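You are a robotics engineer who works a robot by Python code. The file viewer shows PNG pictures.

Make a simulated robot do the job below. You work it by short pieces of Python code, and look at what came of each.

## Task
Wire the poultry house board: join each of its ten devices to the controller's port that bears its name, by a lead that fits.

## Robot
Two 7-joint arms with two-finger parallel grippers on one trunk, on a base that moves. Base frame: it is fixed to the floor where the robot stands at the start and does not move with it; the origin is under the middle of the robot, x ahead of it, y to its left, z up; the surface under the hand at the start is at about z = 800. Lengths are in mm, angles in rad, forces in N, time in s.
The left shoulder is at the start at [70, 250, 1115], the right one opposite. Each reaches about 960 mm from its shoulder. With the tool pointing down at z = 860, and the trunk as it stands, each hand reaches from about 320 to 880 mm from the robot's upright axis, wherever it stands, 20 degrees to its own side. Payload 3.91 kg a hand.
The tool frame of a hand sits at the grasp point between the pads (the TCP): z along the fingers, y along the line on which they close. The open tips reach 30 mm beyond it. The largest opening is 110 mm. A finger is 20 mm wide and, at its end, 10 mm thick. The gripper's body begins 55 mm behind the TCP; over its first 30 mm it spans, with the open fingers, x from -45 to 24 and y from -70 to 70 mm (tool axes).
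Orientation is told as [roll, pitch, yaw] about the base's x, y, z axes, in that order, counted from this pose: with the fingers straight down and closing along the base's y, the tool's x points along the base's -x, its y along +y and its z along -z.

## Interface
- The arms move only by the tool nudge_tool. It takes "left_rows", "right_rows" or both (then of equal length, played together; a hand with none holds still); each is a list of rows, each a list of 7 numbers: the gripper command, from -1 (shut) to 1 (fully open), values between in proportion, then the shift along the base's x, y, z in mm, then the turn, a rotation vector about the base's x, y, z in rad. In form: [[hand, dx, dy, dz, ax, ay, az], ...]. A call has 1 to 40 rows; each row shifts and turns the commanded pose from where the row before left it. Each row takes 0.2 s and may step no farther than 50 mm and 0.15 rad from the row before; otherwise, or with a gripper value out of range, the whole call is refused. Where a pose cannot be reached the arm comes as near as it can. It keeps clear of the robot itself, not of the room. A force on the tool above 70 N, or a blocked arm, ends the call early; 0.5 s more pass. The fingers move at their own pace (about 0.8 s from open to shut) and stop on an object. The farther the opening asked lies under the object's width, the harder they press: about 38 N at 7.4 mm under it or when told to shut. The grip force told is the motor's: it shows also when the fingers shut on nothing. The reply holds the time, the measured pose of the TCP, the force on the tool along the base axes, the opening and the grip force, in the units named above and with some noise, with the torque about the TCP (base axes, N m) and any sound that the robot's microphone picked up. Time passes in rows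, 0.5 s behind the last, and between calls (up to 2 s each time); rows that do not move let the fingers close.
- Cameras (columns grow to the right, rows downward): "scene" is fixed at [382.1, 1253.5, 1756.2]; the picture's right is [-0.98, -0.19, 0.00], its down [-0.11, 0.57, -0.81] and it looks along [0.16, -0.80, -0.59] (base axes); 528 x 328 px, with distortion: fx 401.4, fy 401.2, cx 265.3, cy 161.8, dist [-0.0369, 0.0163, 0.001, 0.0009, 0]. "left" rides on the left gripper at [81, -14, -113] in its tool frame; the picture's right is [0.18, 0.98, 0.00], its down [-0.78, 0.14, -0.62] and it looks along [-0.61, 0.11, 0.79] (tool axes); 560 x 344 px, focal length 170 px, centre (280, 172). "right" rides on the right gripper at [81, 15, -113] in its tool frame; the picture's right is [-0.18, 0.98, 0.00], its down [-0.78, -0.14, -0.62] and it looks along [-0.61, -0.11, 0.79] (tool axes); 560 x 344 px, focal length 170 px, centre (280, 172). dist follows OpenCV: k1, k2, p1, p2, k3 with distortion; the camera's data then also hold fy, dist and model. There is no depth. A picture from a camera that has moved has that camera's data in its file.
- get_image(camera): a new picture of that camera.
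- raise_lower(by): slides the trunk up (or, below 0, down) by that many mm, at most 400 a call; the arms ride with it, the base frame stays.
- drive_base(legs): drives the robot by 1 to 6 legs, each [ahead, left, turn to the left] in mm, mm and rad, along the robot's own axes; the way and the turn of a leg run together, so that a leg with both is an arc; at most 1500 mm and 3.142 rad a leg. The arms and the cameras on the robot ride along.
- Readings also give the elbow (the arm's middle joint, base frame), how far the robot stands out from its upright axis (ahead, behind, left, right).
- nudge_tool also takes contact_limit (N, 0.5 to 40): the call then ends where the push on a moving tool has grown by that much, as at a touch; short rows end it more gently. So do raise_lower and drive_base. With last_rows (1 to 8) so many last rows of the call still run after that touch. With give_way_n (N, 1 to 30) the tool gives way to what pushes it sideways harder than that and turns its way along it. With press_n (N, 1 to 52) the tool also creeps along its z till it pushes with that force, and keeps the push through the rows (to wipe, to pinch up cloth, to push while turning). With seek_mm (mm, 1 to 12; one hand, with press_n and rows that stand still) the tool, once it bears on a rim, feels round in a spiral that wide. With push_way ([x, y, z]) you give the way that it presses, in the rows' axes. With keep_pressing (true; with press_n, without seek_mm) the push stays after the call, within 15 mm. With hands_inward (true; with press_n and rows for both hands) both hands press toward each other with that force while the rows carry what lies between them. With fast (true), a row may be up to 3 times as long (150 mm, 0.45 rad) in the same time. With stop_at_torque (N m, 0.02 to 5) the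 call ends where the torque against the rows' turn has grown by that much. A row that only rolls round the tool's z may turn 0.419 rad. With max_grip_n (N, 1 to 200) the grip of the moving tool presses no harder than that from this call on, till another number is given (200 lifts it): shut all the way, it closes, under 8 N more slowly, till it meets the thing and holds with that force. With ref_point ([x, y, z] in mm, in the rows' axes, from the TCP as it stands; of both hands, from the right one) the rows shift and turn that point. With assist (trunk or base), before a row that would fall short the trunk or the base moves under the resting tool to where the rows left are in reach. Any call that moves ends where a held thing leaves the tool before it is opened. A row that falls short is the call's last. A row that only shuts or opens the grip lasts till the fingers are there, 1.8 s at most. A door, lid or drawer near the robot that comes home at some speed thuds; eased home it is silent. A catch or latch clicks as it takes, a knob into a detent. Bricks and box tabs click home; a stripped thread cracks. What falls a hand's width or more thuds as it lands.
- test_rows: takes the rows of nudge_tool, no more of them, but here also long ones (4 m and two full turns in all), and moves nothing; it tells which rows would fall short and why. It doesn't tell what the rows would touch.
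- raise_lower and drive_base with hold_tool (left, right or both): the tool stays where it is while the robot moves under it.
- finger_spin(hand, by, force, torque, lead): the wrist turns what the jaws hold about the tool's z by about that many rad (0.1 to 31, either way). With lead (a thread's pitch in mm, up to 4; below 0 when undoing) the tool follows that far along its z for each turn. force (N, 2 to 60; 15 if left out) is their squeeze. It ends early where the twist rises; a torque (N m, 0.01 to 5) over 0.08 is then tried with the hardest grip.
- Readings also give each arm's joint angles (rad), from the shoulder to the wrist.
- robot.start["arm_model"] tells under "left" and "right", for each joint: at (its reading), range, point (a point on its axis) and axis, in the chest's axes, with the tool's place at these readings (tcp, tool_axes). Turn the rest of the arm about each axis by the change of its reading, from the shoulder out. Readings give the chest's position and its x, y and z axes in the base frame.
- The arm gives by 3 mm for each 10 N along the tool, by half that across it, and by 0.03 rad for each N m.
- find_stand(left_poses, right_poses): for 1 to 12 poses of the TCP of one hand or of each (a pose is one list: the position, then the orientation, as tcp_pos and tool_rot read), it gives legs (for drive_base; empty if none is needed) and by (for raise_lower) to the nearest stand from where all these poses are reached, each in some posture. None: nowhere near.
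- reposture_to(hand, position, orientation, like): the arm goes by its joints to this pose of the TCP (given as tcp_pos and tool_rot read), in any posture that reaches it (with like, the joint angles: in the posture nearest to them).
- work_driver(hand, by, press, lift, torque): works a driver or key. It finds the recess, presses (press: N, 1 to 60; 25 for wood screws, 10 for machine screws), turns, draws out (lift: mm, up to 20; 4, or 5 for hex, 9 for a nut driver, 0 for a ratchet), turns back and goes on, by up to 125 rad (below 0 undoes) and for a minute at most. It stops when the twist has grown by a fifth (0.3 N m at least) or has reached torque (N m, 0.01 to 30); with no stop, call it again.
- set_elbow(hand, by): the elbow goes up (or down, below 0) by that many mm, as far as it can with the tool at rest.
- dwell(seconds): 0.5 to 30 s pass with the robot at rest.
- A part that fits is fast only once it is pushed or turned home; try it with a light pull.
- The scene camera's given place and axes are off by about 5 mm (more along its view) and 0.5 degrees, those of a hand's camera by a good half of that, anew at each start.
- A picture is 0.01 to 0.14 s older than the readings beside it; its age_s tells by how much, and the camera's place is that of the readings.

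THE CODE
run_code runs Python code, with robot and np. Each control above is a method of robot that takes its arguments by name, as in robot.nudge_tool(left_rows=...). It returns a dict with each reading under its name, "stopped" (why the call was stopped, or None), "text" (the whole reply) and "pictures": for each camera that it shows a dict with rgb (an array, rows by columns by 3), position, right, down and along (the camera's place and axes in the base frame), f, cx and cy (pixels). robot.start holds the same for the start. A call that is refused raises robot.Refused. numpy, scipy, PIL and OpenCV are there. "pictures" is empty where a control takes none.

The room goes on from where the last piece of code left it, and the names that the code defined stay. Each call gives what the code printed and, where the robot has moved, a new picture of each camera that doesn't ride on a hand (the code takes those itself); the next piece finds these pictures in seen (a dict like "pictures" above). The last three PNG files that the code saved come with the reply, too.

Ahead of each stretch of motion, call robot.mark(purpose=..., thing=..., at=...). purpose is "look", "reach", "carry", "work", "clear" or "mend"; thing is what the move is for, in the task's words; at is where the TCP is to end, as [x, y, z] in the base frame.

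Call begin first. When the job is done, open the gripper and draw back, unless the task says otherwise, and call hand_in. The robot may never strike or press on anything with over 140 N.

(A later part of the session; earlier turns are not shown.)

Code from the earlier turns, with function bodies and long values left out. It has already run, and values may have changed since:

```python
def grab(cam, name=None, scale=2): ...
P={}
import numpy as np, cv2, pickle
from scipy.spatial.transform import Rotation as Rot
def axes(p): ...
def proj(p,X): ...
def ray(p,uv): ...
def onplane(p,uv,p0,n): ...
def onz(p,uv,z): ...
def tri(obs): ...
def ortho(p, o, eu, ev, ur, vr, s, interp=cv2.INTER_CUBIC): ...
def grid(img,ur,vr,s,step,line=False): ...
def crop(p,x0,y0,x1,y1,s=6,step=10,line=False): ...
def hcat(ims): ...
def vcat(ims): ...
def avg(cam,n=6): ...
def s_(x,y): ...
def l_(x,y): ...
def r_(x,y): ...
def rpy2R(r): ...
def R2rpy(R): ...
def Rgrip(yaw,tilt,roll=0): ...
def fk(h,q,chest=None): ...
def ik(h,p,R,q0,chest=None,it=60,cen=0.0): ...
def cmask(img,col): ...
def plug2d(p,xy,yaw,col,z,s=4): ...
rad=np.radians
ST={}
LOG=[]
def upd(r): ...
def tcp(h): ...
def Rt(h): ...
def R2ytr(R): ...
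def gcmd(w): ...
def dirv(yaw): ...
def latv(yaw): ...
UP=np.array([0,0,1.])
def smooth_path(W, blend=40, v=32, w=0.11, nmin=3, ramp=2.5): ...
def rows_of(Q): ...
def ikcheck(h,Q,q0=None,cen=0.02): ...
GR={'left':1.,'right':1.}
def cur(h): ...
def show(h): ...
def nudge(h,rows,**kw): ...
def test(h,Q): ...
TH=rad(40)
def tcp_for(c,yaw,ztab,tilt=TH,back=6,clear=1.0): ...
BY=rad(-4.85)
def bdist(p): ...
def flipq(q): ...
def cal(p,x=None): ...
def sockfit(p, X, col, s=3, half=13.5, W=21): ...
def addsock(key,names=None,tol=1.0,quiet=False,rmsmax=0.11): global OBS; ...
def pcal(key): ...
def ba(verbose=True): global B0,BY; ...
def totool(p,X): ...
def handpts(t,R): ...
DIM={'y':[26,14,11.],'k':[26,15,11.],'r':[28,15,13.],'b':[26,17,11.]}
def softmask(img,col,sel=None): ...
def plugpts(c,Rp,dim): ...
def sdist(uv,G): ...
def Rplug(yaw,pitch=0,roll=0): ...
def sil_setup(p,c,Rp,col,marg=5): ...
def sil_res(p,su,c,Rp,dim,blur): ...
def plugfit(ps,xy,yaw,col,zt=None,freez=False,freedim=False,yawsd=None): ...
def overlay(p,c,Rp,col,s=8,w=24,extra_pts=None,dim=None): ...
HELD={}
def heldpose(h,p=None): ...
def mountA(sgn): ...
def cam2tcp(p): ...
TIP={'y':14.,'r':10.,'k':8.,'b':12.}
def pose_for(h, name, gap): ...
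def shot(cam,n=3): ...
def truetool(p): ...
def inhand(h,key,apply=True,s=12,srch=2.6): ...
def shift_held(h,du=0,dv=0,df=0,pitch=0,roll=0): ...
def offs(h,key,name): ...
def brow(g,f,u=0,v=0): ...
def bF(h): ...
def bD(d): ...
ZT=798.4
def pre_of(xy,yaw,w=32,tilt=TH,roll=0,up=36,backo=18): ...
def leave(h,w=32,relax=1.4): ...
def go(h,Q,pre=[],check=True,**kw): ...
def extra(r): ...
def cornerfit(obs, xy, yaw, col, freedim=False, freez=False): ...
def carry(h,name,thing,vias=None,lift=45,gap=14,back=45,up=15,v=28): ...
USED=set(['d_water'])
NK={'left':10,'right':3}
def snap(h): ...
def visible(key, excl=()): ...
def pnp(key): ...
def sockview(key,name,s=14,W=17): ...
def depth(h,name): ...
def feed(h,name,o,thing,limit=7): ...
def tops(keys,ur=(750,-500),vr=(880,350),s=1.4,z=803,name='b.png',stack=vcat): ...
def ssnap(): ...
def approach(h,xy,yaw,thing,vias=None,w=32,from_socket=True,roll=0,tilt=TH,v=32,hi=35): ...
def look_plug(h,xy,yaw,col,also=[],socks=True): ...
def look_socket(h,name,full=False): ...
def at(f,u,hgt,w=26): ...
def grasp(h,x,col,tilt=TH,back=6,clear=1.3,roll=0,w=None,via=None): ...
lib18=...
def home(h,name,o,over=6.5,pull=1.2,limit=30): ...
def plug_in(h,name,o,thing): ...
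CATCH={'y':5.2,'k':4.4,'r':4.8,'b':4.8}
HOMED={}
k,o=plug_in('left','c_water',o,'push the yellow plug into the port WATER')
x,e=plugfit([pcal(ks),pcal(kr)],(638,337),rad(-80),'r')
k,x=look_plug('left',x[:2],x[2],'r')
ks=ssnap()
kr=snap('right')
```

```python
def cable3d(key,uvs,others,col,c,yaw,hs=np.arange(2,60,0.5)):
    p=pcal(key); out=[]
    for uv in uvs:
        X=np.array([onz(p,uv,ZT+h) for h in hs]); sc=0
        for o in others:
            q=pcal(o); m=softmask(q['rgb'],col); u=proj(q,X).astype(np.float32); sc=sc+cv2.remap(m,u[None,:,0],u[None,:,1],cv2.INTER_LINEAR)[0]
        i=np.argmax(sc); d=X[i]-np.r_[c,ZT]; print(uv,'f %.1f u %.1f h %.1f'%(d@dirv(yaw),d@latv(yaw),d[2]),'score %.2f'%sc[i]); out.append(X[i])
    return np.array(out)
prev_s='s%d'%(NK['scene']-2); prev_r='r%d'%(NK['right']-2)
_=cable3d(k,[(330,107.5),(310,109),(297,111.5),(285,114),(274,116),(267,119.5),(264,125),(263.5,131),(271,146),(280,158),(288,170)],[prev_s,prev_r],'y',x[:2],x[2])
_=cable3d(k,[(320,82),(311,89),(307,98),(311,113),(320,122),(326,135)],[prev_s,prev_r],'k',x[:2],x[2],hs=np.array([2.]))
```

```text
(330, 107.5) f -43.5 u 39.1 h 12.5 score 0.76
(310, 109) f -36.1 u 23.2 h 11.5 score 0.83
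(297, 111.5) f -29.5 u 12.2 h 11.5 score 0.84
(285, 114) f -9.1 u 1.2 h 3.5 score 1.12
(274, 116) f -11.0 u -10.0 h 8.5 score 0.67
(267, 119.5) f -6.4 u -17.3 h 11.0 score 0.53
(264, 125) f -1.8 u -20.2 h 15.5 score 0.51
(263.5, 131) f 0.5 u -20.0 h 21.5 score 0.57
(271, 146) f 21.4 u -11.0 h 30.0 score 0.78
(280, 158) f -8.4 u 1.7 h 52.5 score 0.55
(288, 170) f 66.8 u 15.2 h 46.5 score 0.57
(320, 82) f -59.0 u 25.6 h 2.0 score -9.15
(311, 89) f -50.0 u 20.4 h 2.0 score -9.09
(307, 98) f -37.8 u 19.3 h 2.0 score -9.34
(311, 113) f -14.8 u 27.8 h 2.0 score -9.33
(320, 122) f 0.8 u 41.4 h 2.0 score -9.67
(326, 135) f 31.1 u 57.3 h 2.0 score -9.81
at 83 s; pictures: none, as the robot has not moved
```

```python
xy=x[:2].copy(); yw=rad(-79)
def at(f,u,hgt,w=24):
    c=np.r_[xy,0]+dirv(yw)*f+latv(yw)*u
    return np.r_[tcp_for(c[:2],yw,ZT,TH,0,hgt),yw,TH,0,gcmd(w)]
Q=smooth_path([cur('left'),at(0,15,34),at(4,14,15),at(10,-1.5,14.5),at(9,-1,2.5),at(-6,0,1.5)],v=9,blend=4,ramp=2)
go('left',Q)
k,x=look_plug('left',xy,yw,'r',socks=False)
```

```text
ik left worst 0.0 q [ 0.89  1.02 -0.93  1.47  1.86 -1.24 -1.14] elbow [251. 583. 983.] wrist [606. 477. 979.]
 left t=86.3 tcp [634.1 357.  828.9] ytr [-78.9   40.39   0.  ] F [3.1, -3.4, 2.6] T [-0.17, -0.07, 0.13] w 23.3 gf 0.0 stop None
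   q [0.904, 1.025, -0.955, 1.47, 1.874, -1.222, -1.154] elbow [252.6, 584.2, 988.5] chest [5.0, 1.3, 1115.8]
  no sockets seen
   l25 plug [638.34 338.66] yaw -76.9 rms 0.25
at 86 s; pictures: scene, a.png
```

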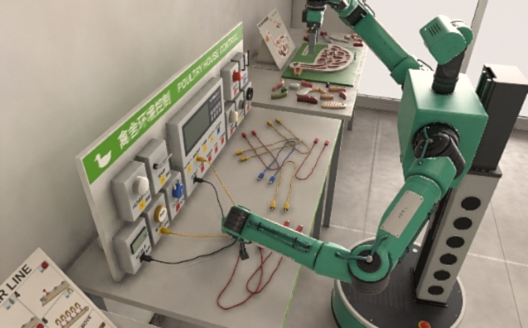

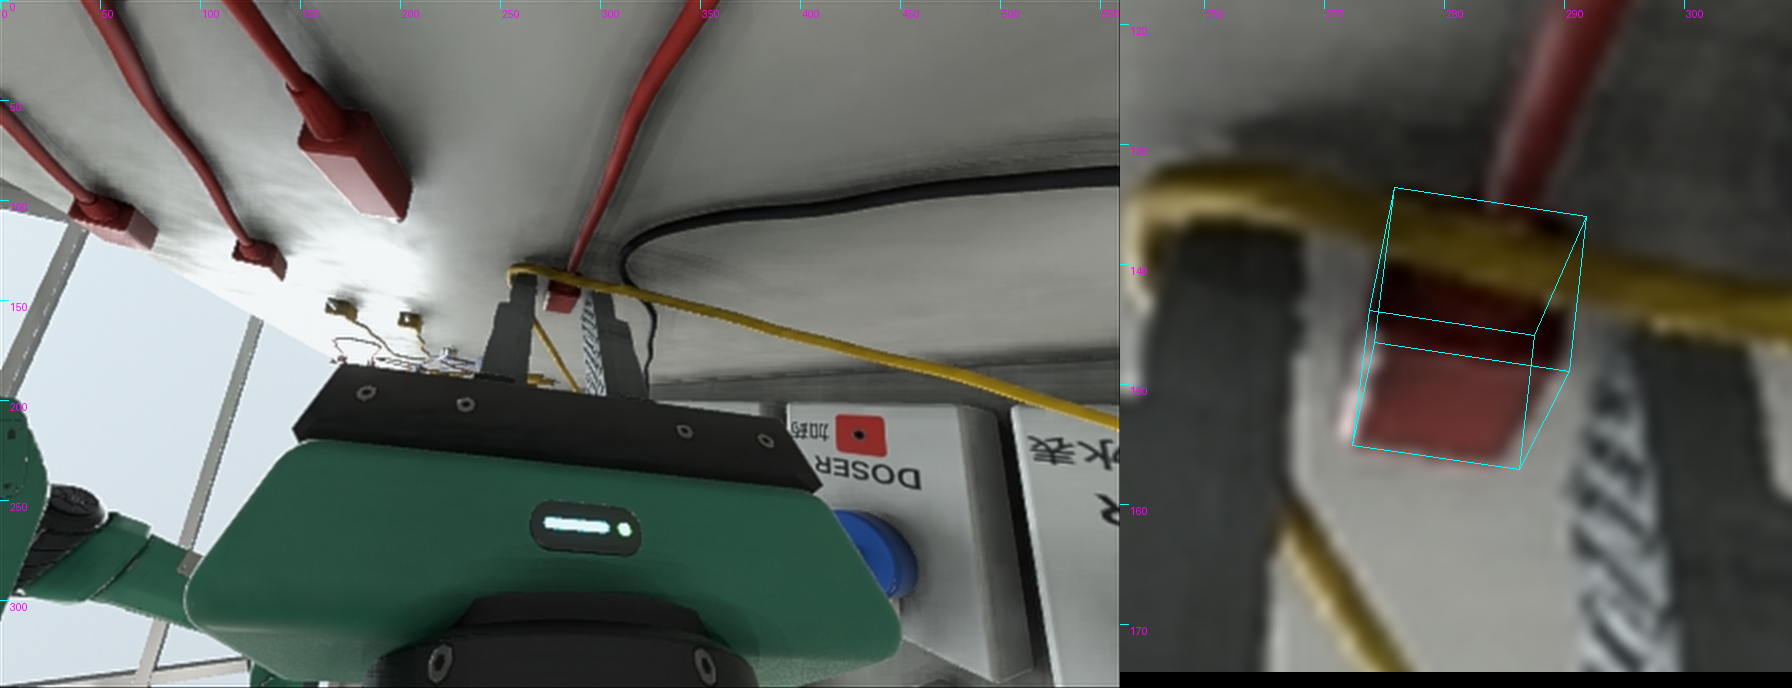

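```python
lib19 = r'''
def close_here(h,x,col,g=None):
    nudge(h,[[-1,0,0,0,0,0,0]]*3); show(h)
    k=snap(h); p=P[k]; t=(tcp(h)+p['tcp'])/2 if g is None else (2*g+tcp(h)+p['tcp'])/4
    R=Rot.from_matrix([Rt(h),p['R']]).mean().as_matrix()
    c=np.array([x[0],x[1],ZT+DIM[col][2]/2]); ct=(c-t)@R; lat=ct[1]; ct[1]=0
    y_,t_,r_=R2ytr(R); HELD[h]=dict(col=col,c=ct,R=Rgrip(0,t_).T); print('  ',k,'plug in tool',ct,'lat %.1f'%lat)
    d,I=inhand(h,k); hcat([I,crop(P[k],250,118,310,173,9.6,10),crop(P[k],0,0,560,344,1.4,50)]).save('a.png')
    return k,d
'''
exec(lib19)
x[:2]=(x[:2]+xy)/2
k,d=close_here('left',x,'r')
```

```text
left t=87.3 tcp [632.  358.6 829.7] ytr [-78.69  40.22   0.04] F [2.2, -2.0, 3.2] T [-0.09, 0.0, 0.09] w 14.0 gf 37.4 stop None
   q [0.902, 1.026, -0.955, 1.471, 1.873, -1.22, -1.152] elbow [252.2, 584.9, 986.7] chest [4.6, 1.6, 1115.8]
   l26 plug in tool [ 0.94  0.   31.59] lat 2.2
  in hand: front-top -0.42 rear-top -0.23 rear-bottom -1.12
at 87 s; pictures: scene, a.png
```

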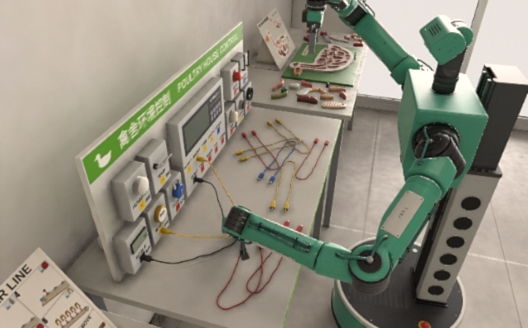

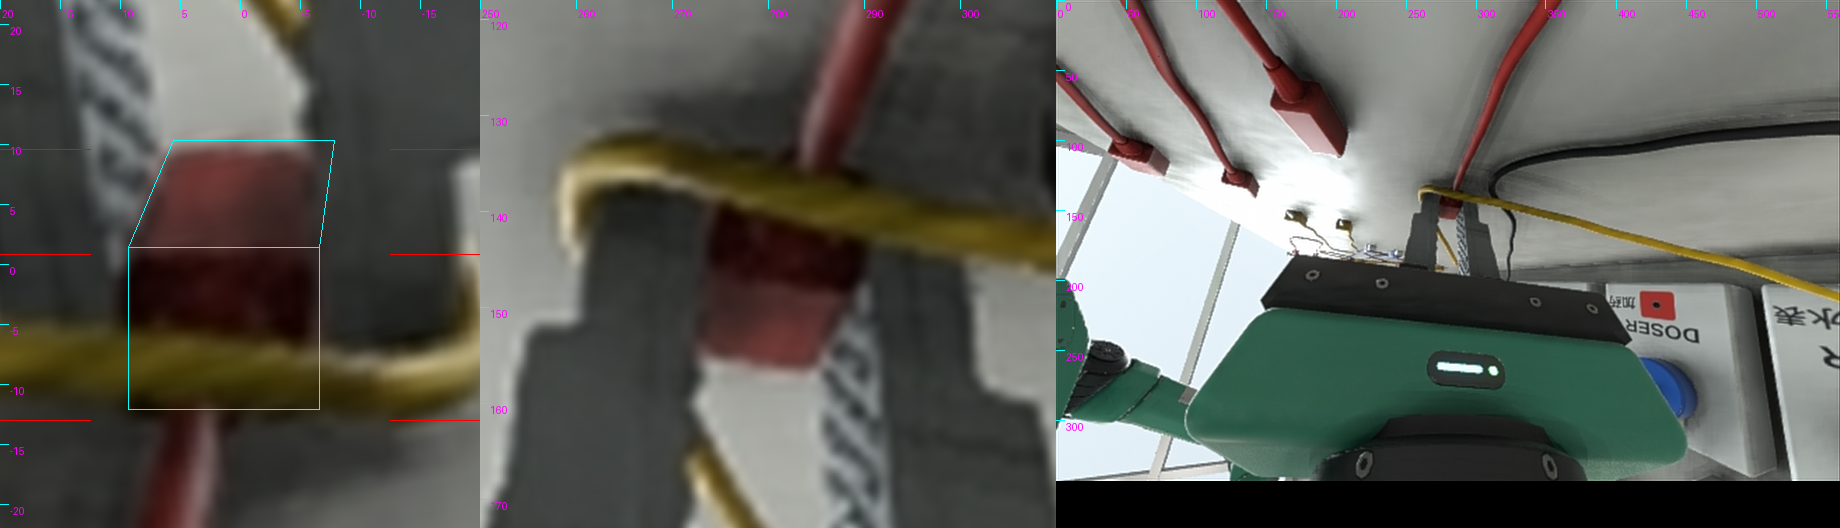

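```python
shift_held('left',dv=-0.3)
pi_=pose_for('left','d_doser',14); c=cur('left'); c[6]=-1
a=pi_.copy(); a[:3]+=-dirv(BY)*40+UP*4; a[3]-=rad(8)
m1=c+np.r_[22,-9,12,rad(6),0,0,0]; m2=c+(a-c)*0.5; m2[:3]=(700,340,868)
Q=smooth_path([c,m1,m2,a,pi_],v=22,blend=25)
robot.mark(purpose='carry',thing='red lead to the DOSER device',at=pose_for('left','d_doser',-11)[:3].tolist())
go('left',Q)
k,d,o=look_socket('left','d_doser',True)
```

```text
ik left worst 0.0 q [ 1.12  0.75 -1.07  1.37  0.9  -1.04  0.5 ] elbow [349. 510. 993.] wrist [ 679.  344. 1025.]
 left t=90.8 tcp [805.2 334.5 876.1] ytr [-5.39 39.82  0.26] F [0.0, 0.1, 0.1] T [0.02, 0.02, -0.04] w 14.0 gf 38.3 stop None
   q [1.136, 0.754, -1.093, 1.363, 0.911, -1.035, 0.496] elbow [350.3, 508.1, 995.8] chest [5.3, 1.5, 1115.5]
  pose fix [-0.08  0.29 -0.05] [0.02 0.01 0.03] res px [0.01]
  in hand: front-top 0.00 rear-top -0.67 rear-bottom -0.41
  to go: ahead 14.23 left 0.15 up 1.57 | plug yaw off -0.49 pitch -0.27 roll 0.16
   l27
at 91 s; pictures: scene, a.png
```

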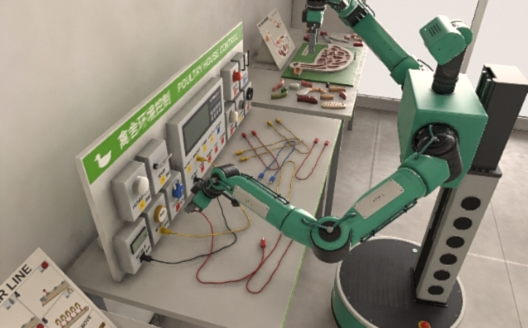

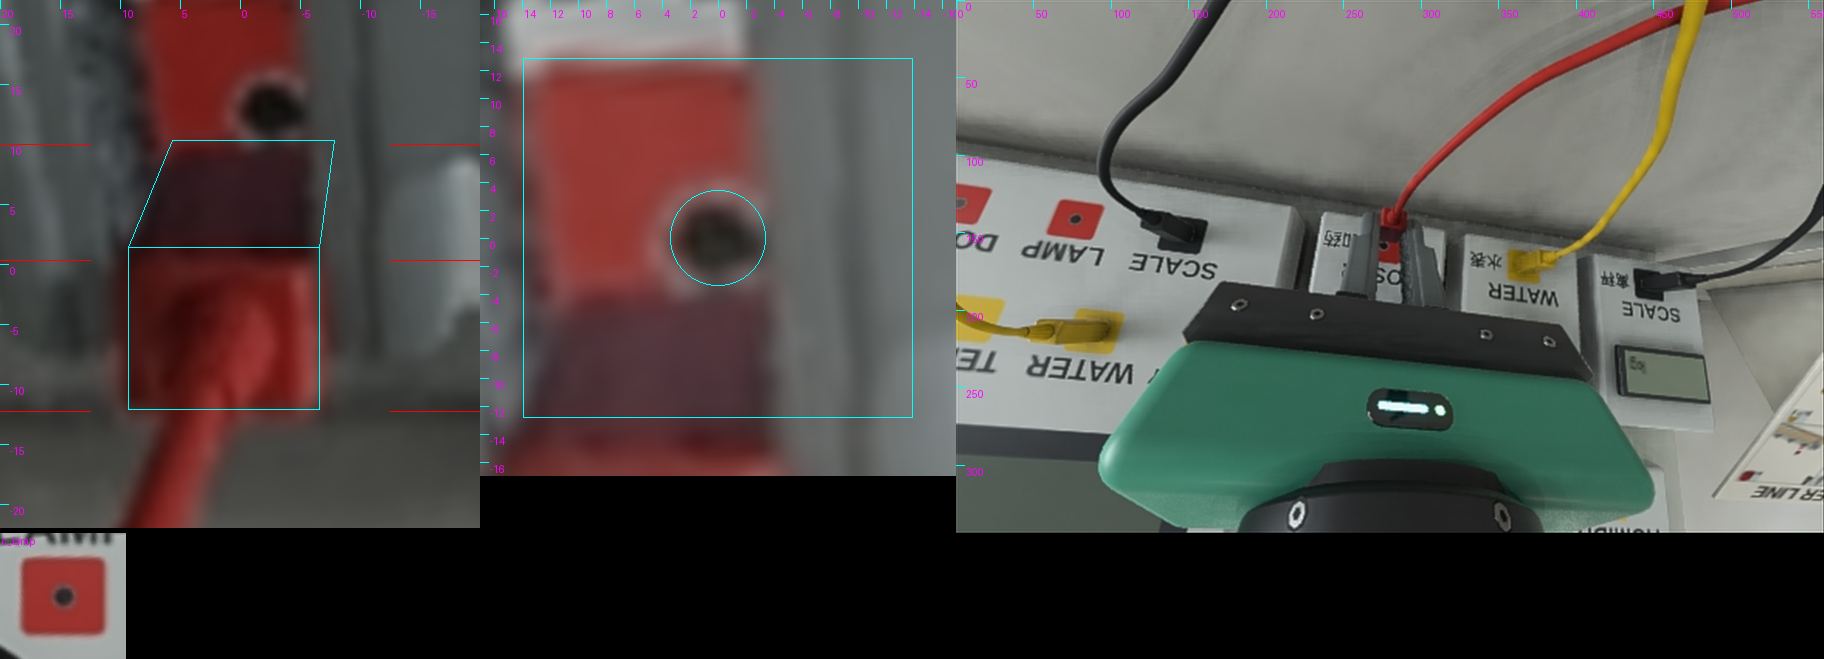

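```python
o=o+np.array([0,0.1,-0.25])
k,o=plug_in('left','d_doser',o,'push the red plug into the DOSER device')
ks=ssnap(); kr=snap('right'); tops([ks,kr],(750,100),(880,400),stack=hcat)
```

```text
>> stopped in row 13 (left hand): the force on the tool changed by as much as was asked; the commanded pose now lies on the row's line, as far along as the tool got
  moved [23.58 -1.08 -0.6 ] F [-0.44  1.57 -1.2 ] w 14.0
   l28 1 sockets  to go: ahead -10.57 left 0.73 up 1.08 | plug yaw off -0.45 pitch -0.79 roll 0.42
at 94 s; pictures: scene, b.png
```

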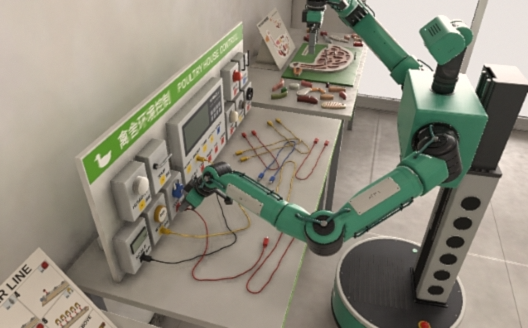

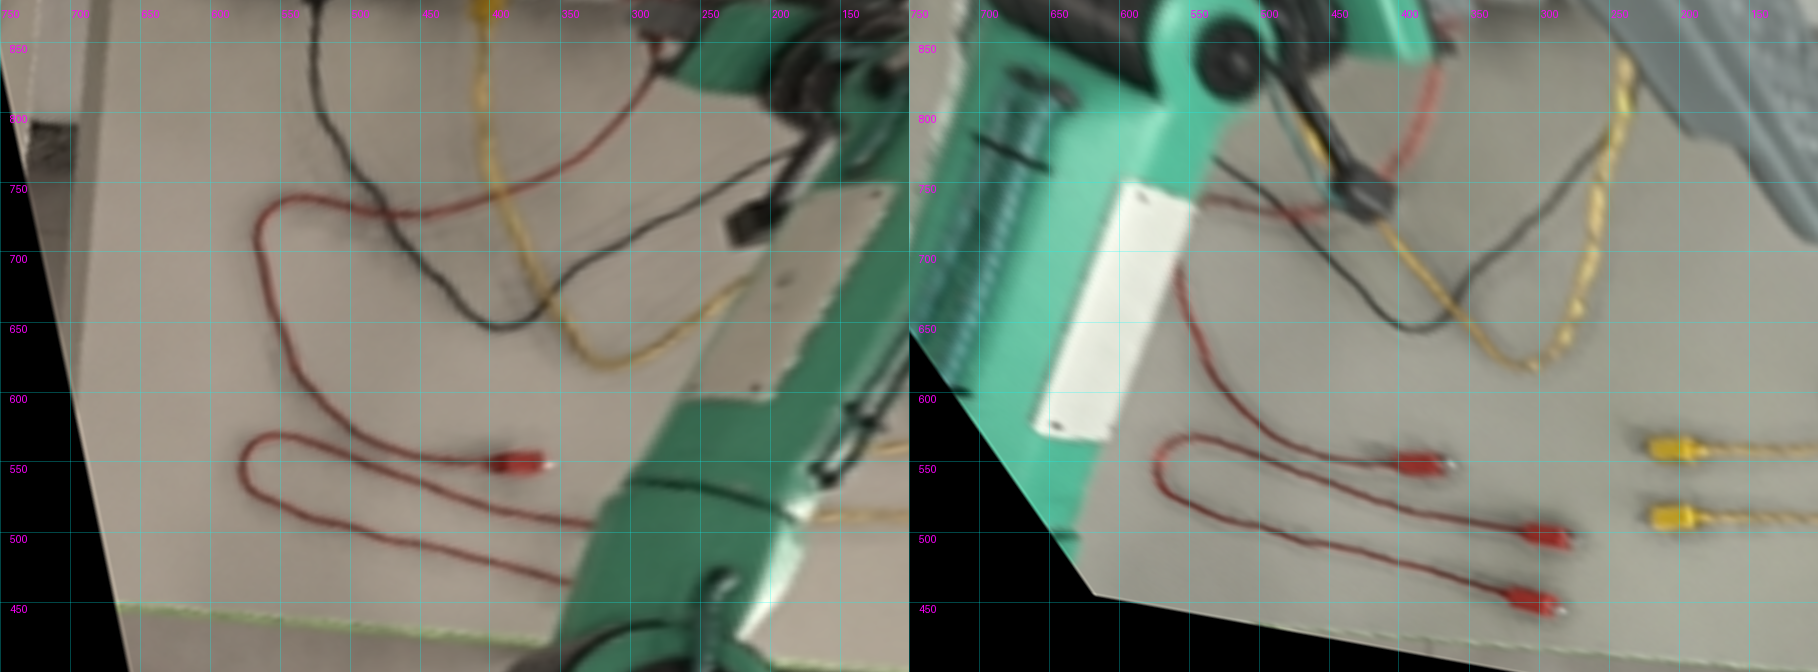

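```python
t0=tcp('left')
r=nudge('left',[brow(-1,1.3)]*7+[brow(-1,0)],contact_limit=26); print(bD(tcp('left')-t0),bF('left'))
k,o=depth('left','d_doser'); d,I=inhand('left',k); hcat([I,sockview(k,'d_doser')]).save('a.png')
```

```text
>> heard: snap
[5.58 1.59 0.3 ] [-13.6    4.05  -2.1 ]
   l29 1 sockets  to go: ahead -14.53 left -0.14 up 1.32 | plug yaw off 0.04 pitch -1.01 roll 0.22
  in hand: front-top -0.09 rear-top -0.36 rear-bottom -0.41
at 96 s; pictures: scene, a.png
```

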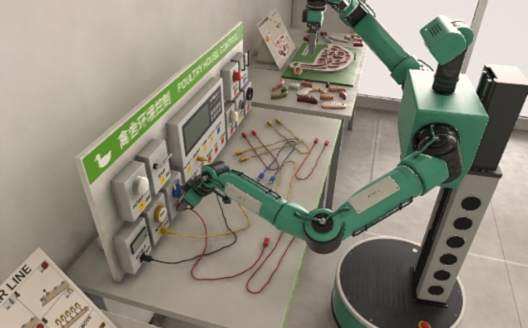

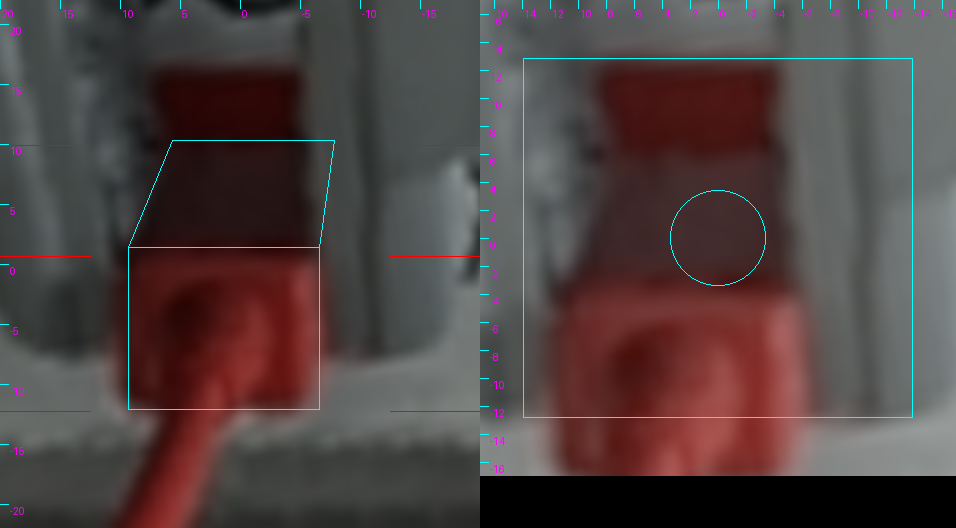

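```python
t0=tcp('left')
nudge('left',[brow(-1,-1.9)]*3+[brow(-1,0)]*2); print(bD(tcp('left')-t0),bF('left')); k,o=depth('left','d_doser')
if o[0]<-13 and bF('left')[0]>1:
    USED.add('d_doser')
    x,e=plugfit([pcal(ks),pcal(kr)],(548,380),rad(-90),'r'); print(x[:2],np.degrees(x[2]),e)
    approach('left',x[:2],x[2],'red lead for DOSER, second plug',vias=[(0.5,(640,370,935))],w=30)
    k,x=look_plug('left',x[:2],x[2],'r')
    x2,e=plugfit([pcal(k),pcal(kr),pcal(ks)],x[:2],x[2],'r',freedim=True); print(x2,np.degrees(x2[2]),e)
```

```text
[-0.41  0.07 -0.5 ] [ 3.24  3.19 -1.7 ]
   l30 1 sockets  to go: ahead -15.13 left 0.04 up 1.16 | plug yaw off -0.24 pitch -0.16 roll 0.16
[548.4  384.64] -90.97606813484538 0.09031030740753397
 ik left worst 0.0 q [ 0.85  1.25 -0.92  1.59  2.05 -1.38 -1.39] elbow [ 186.  625. 1032.] wrist [ 547.  542. 1014.]
 left t=101.8 tcp [547.  418.4 864.8] ytr [-91.17  39.88  -0.09] F [-0.1, 0.0, 0.1] T [-0.01, 0.0, -0.03] w 29.8 gf 0.1 stop None
   q [0.85, 1.243, -0.918, 1.597, 2.037, -1.375, -1.389] elbow [186.0, 623.5, 1033.8] chest [4.7, 2.3, 1116.0]
  no sockets seen
   l31 plug [548.88 378.91] yaw -90.2 rms 0.17
[548.61 382.7   -1.6  798.4   20.49  12.59  14.69] -91.77974595895519 0.10530913952214008
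at 102 s; pictures: scene, a.png
```

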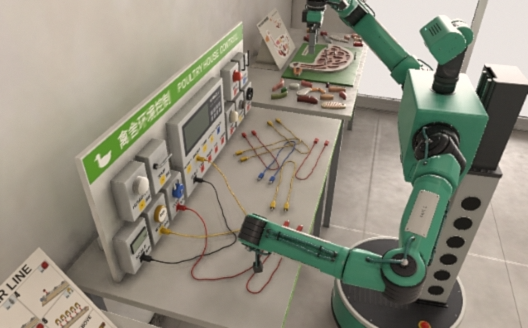

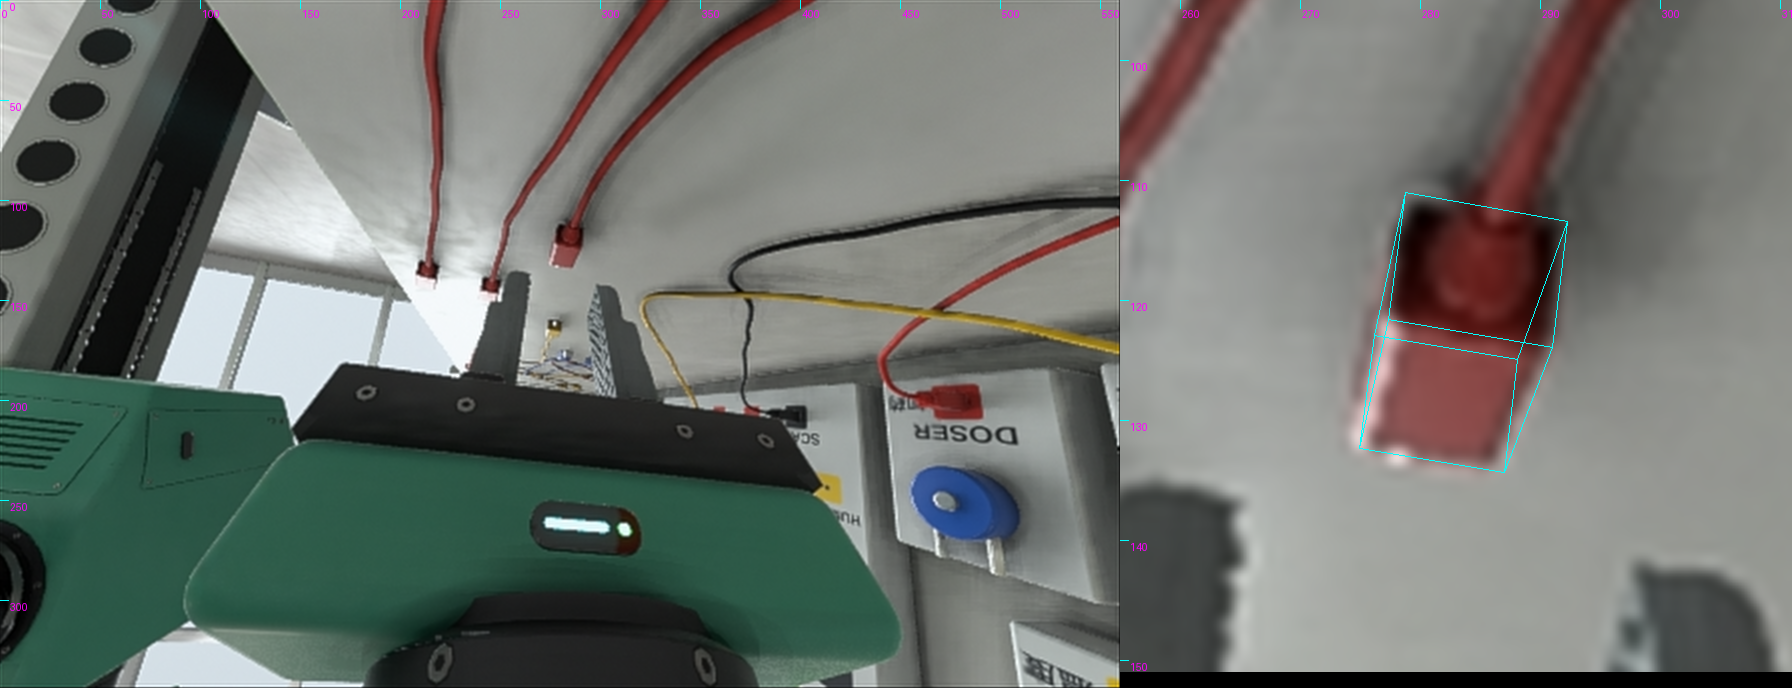

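```python
DIM['r']=[26,14.6,12.]; x[1]=380.0
k,d=grasp('left',x,'r',back=7)
```

```text
left t=104.0 tcp [550.1 399.4 831.5] ytr [-90.35  40.05  -0.13] F [0.3, 0.3, 1.1] T [0.04, 0.02, -0.01] w 13.9 gf 38.5 stop None
   q [0.805, 1.206, -0.932, 1.6, 2.0, -1.302, -1.381] elbow [191.8, 617.3, 1017.0] chest [4.7, 2.2, 1116.0]
  aimed [548.96 398.62 829.11]
   l32 plug in tool [ 1.78  0.   31.39] lat -0.4
  in hand: front-top -0.24 rear-top 0.08 rear-bottom -0.13
at 104 s; pictures: scene, a.png
```

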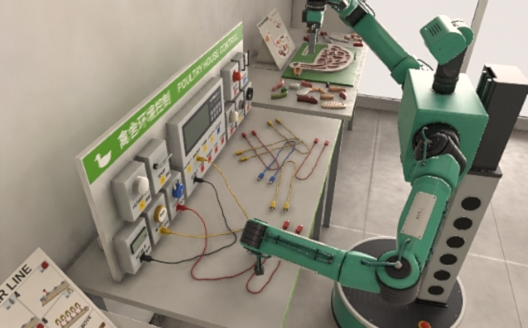

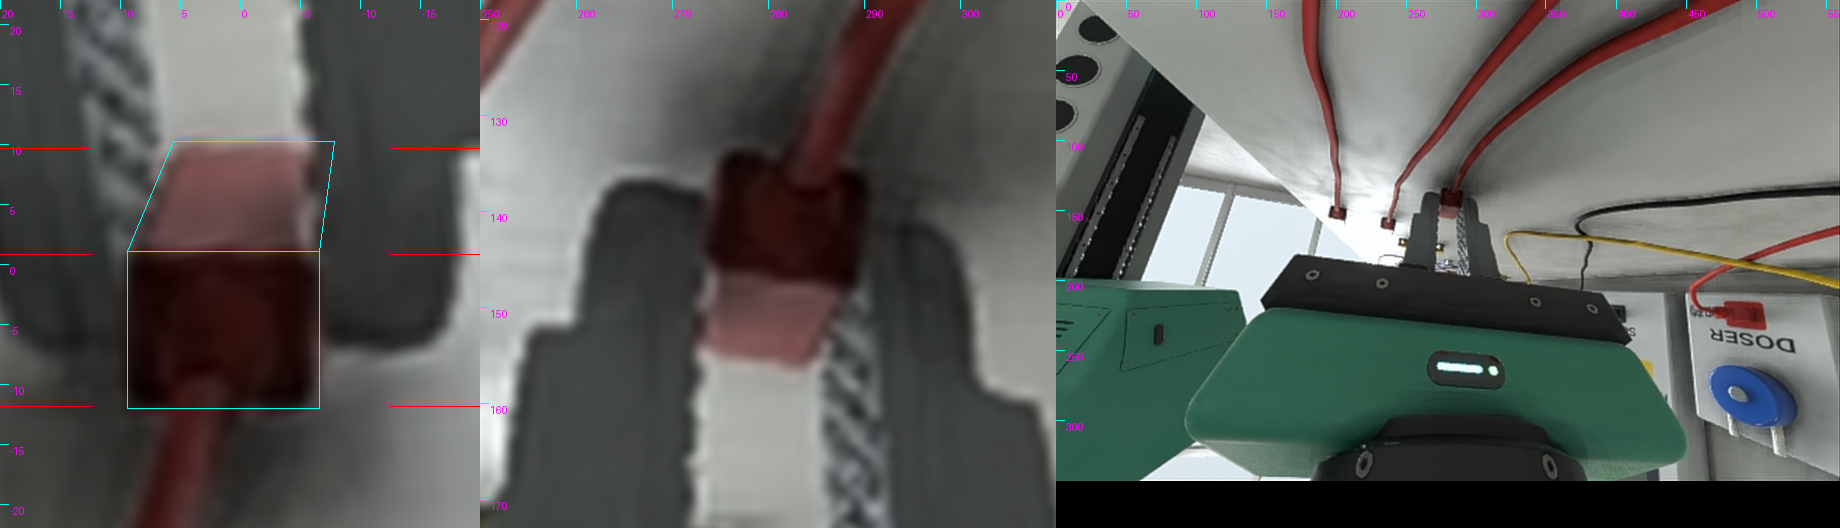

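```python
carry('left','c_doser','red lead to the controller port DOSER',vias=[(0.35,(590,260,915)),(0.75,(665,105,915))],lift=50,up=6)
k,d,o=look_socket('left','c_doser',True)
```

```text
ik left worst 0.0 q [ 1.18  0.31 -1.17  1.38  0.62 -1.3   0.9 ] elbow [432. 356. 979.] wrist [ 656.   67. 1039.]
 left t=109.1 tcp [780.2  55.8 887.3] ytr [-4.83 39.82  0.04] F [0.6, -0.4, -0.5] T [-0.05, 0.01, 0.0] w 13.9 gf 38.2 stop None
   q [1.178, 0.311, -1.162, 1.389, 0.607, -1.307, 0.895] elbow [429.3, 354.9, 973.4] chest [5.7, -1.0, 1115.3]
  pose fix [0.17 0.64 0.36] [0.03 0.01 0.08] res px [0.02 0.03 0.02 0.02 0.01]
  in hand: front-top -0.51 rear-top -0.69 rear-bottom -0.44
  to go: ahead 16.10 left 1.85 up 2.32 | plug yaw off 0.16 pitch -0.29 roll 0.05
   l33
at 109 s; pictures: scene, a.png
```

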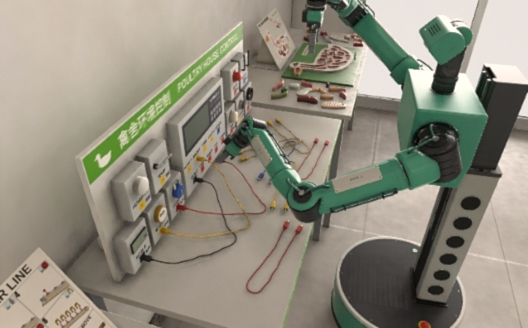

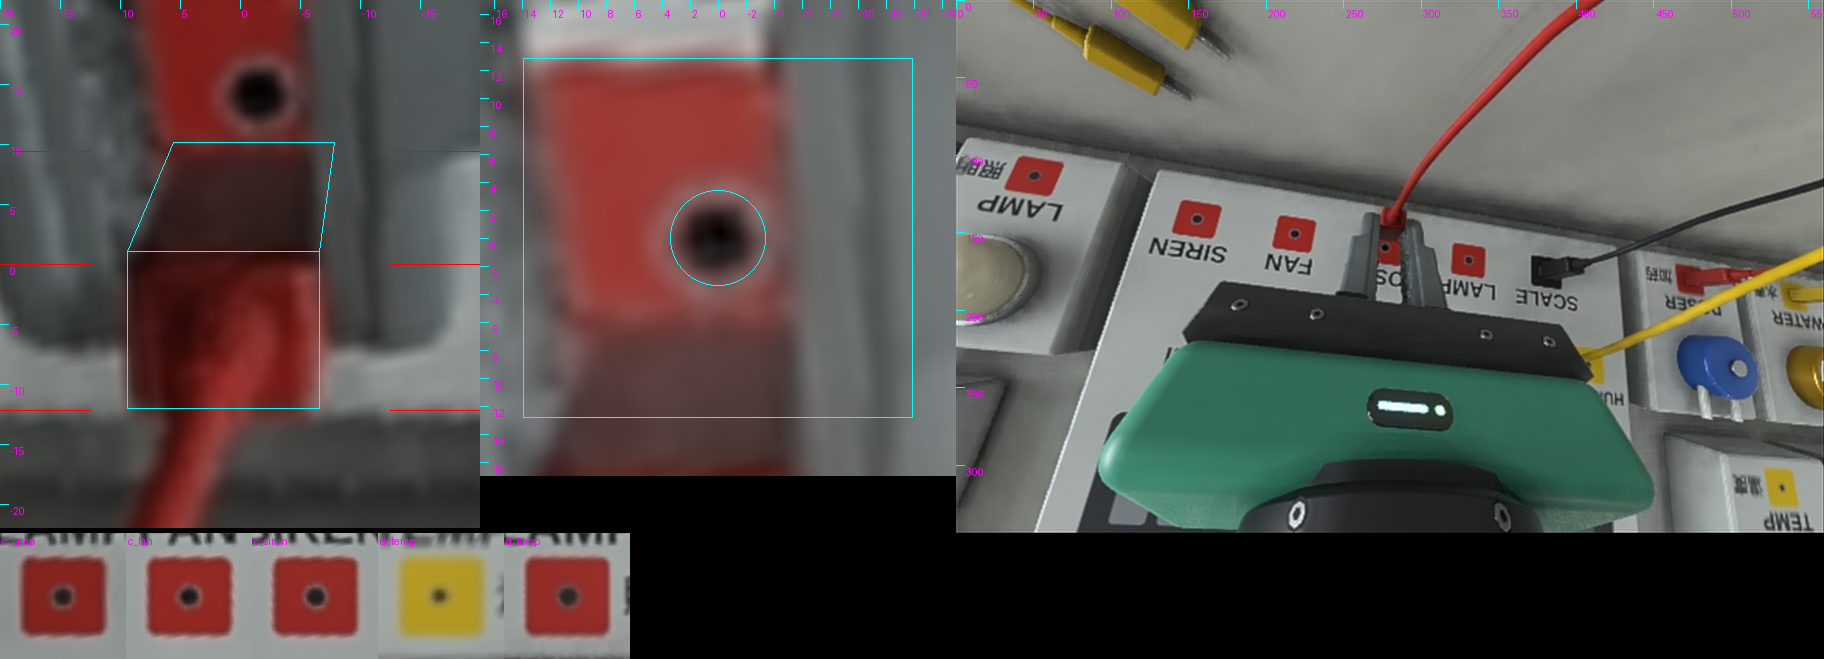

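```python
lib18=lib18.replace("rem=0.5*(T+o[0])+0.5*CATCH[HELD[h]['col']]","rem=0.25*np.clip(T+o[0],2.5,7)+0.75*CATCH[HELD[h]['col']]").replace("if o[0]<-2.5 and T+o[0]>2:","if o[0]<-3 and ST['stopped'] and 'snap' not in LASTTEXT[0]:")
exec(lib18)
LASTTEXT=['']
def nudge(h,rows,**kw):
    r=upd(robot.nudge_tool(**{h+'_rows':rows},**kw)); GR[h]=rows[-1][0]; LOG.append((h,rows,kw,dict(ST))); extra(r); LASTTEXT[0]=r['text']; return r
TIP['r']=12.
o=offs('left',k,'c_doser')
k,o=plug_in('left','c_doser',o,'push the red plug into the port DOSER')
ks=ssnap(); kr=snap('right'); tops([ks,kr])
```

```text
to go: ahead 15.10 left 1.85 up 2.33 | plug yaw off 0.16 pitch -0.29 roll 0.05
   >> stopped in row 11 (left hand): the force on the tool changed by as much as was asked; the commanded pose now lies on the row's line, as far along as the tool got
  moved [21.62  2.98  2.3 ] F [-1.38 -1.42 -0.2 ] w 13.9
   l34 3 sockets  to go: ahead -6.52 left -0.12 up 0.18 | plug yaw off -0.36 pitch -0.73 roll -0.08
   >> heard: snap
  moved [ 4.57 -0.61  0.2 ] F [ 7.21 -2.09 -2.1 ] w 13.9
   l35 3 sockets  to go: ahead -11.92 left -0.10 up 0.07 | plug yaw off -0.05 pitch -0.12 roll -0.01
at 115 s; pictures: scene, b.png
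```

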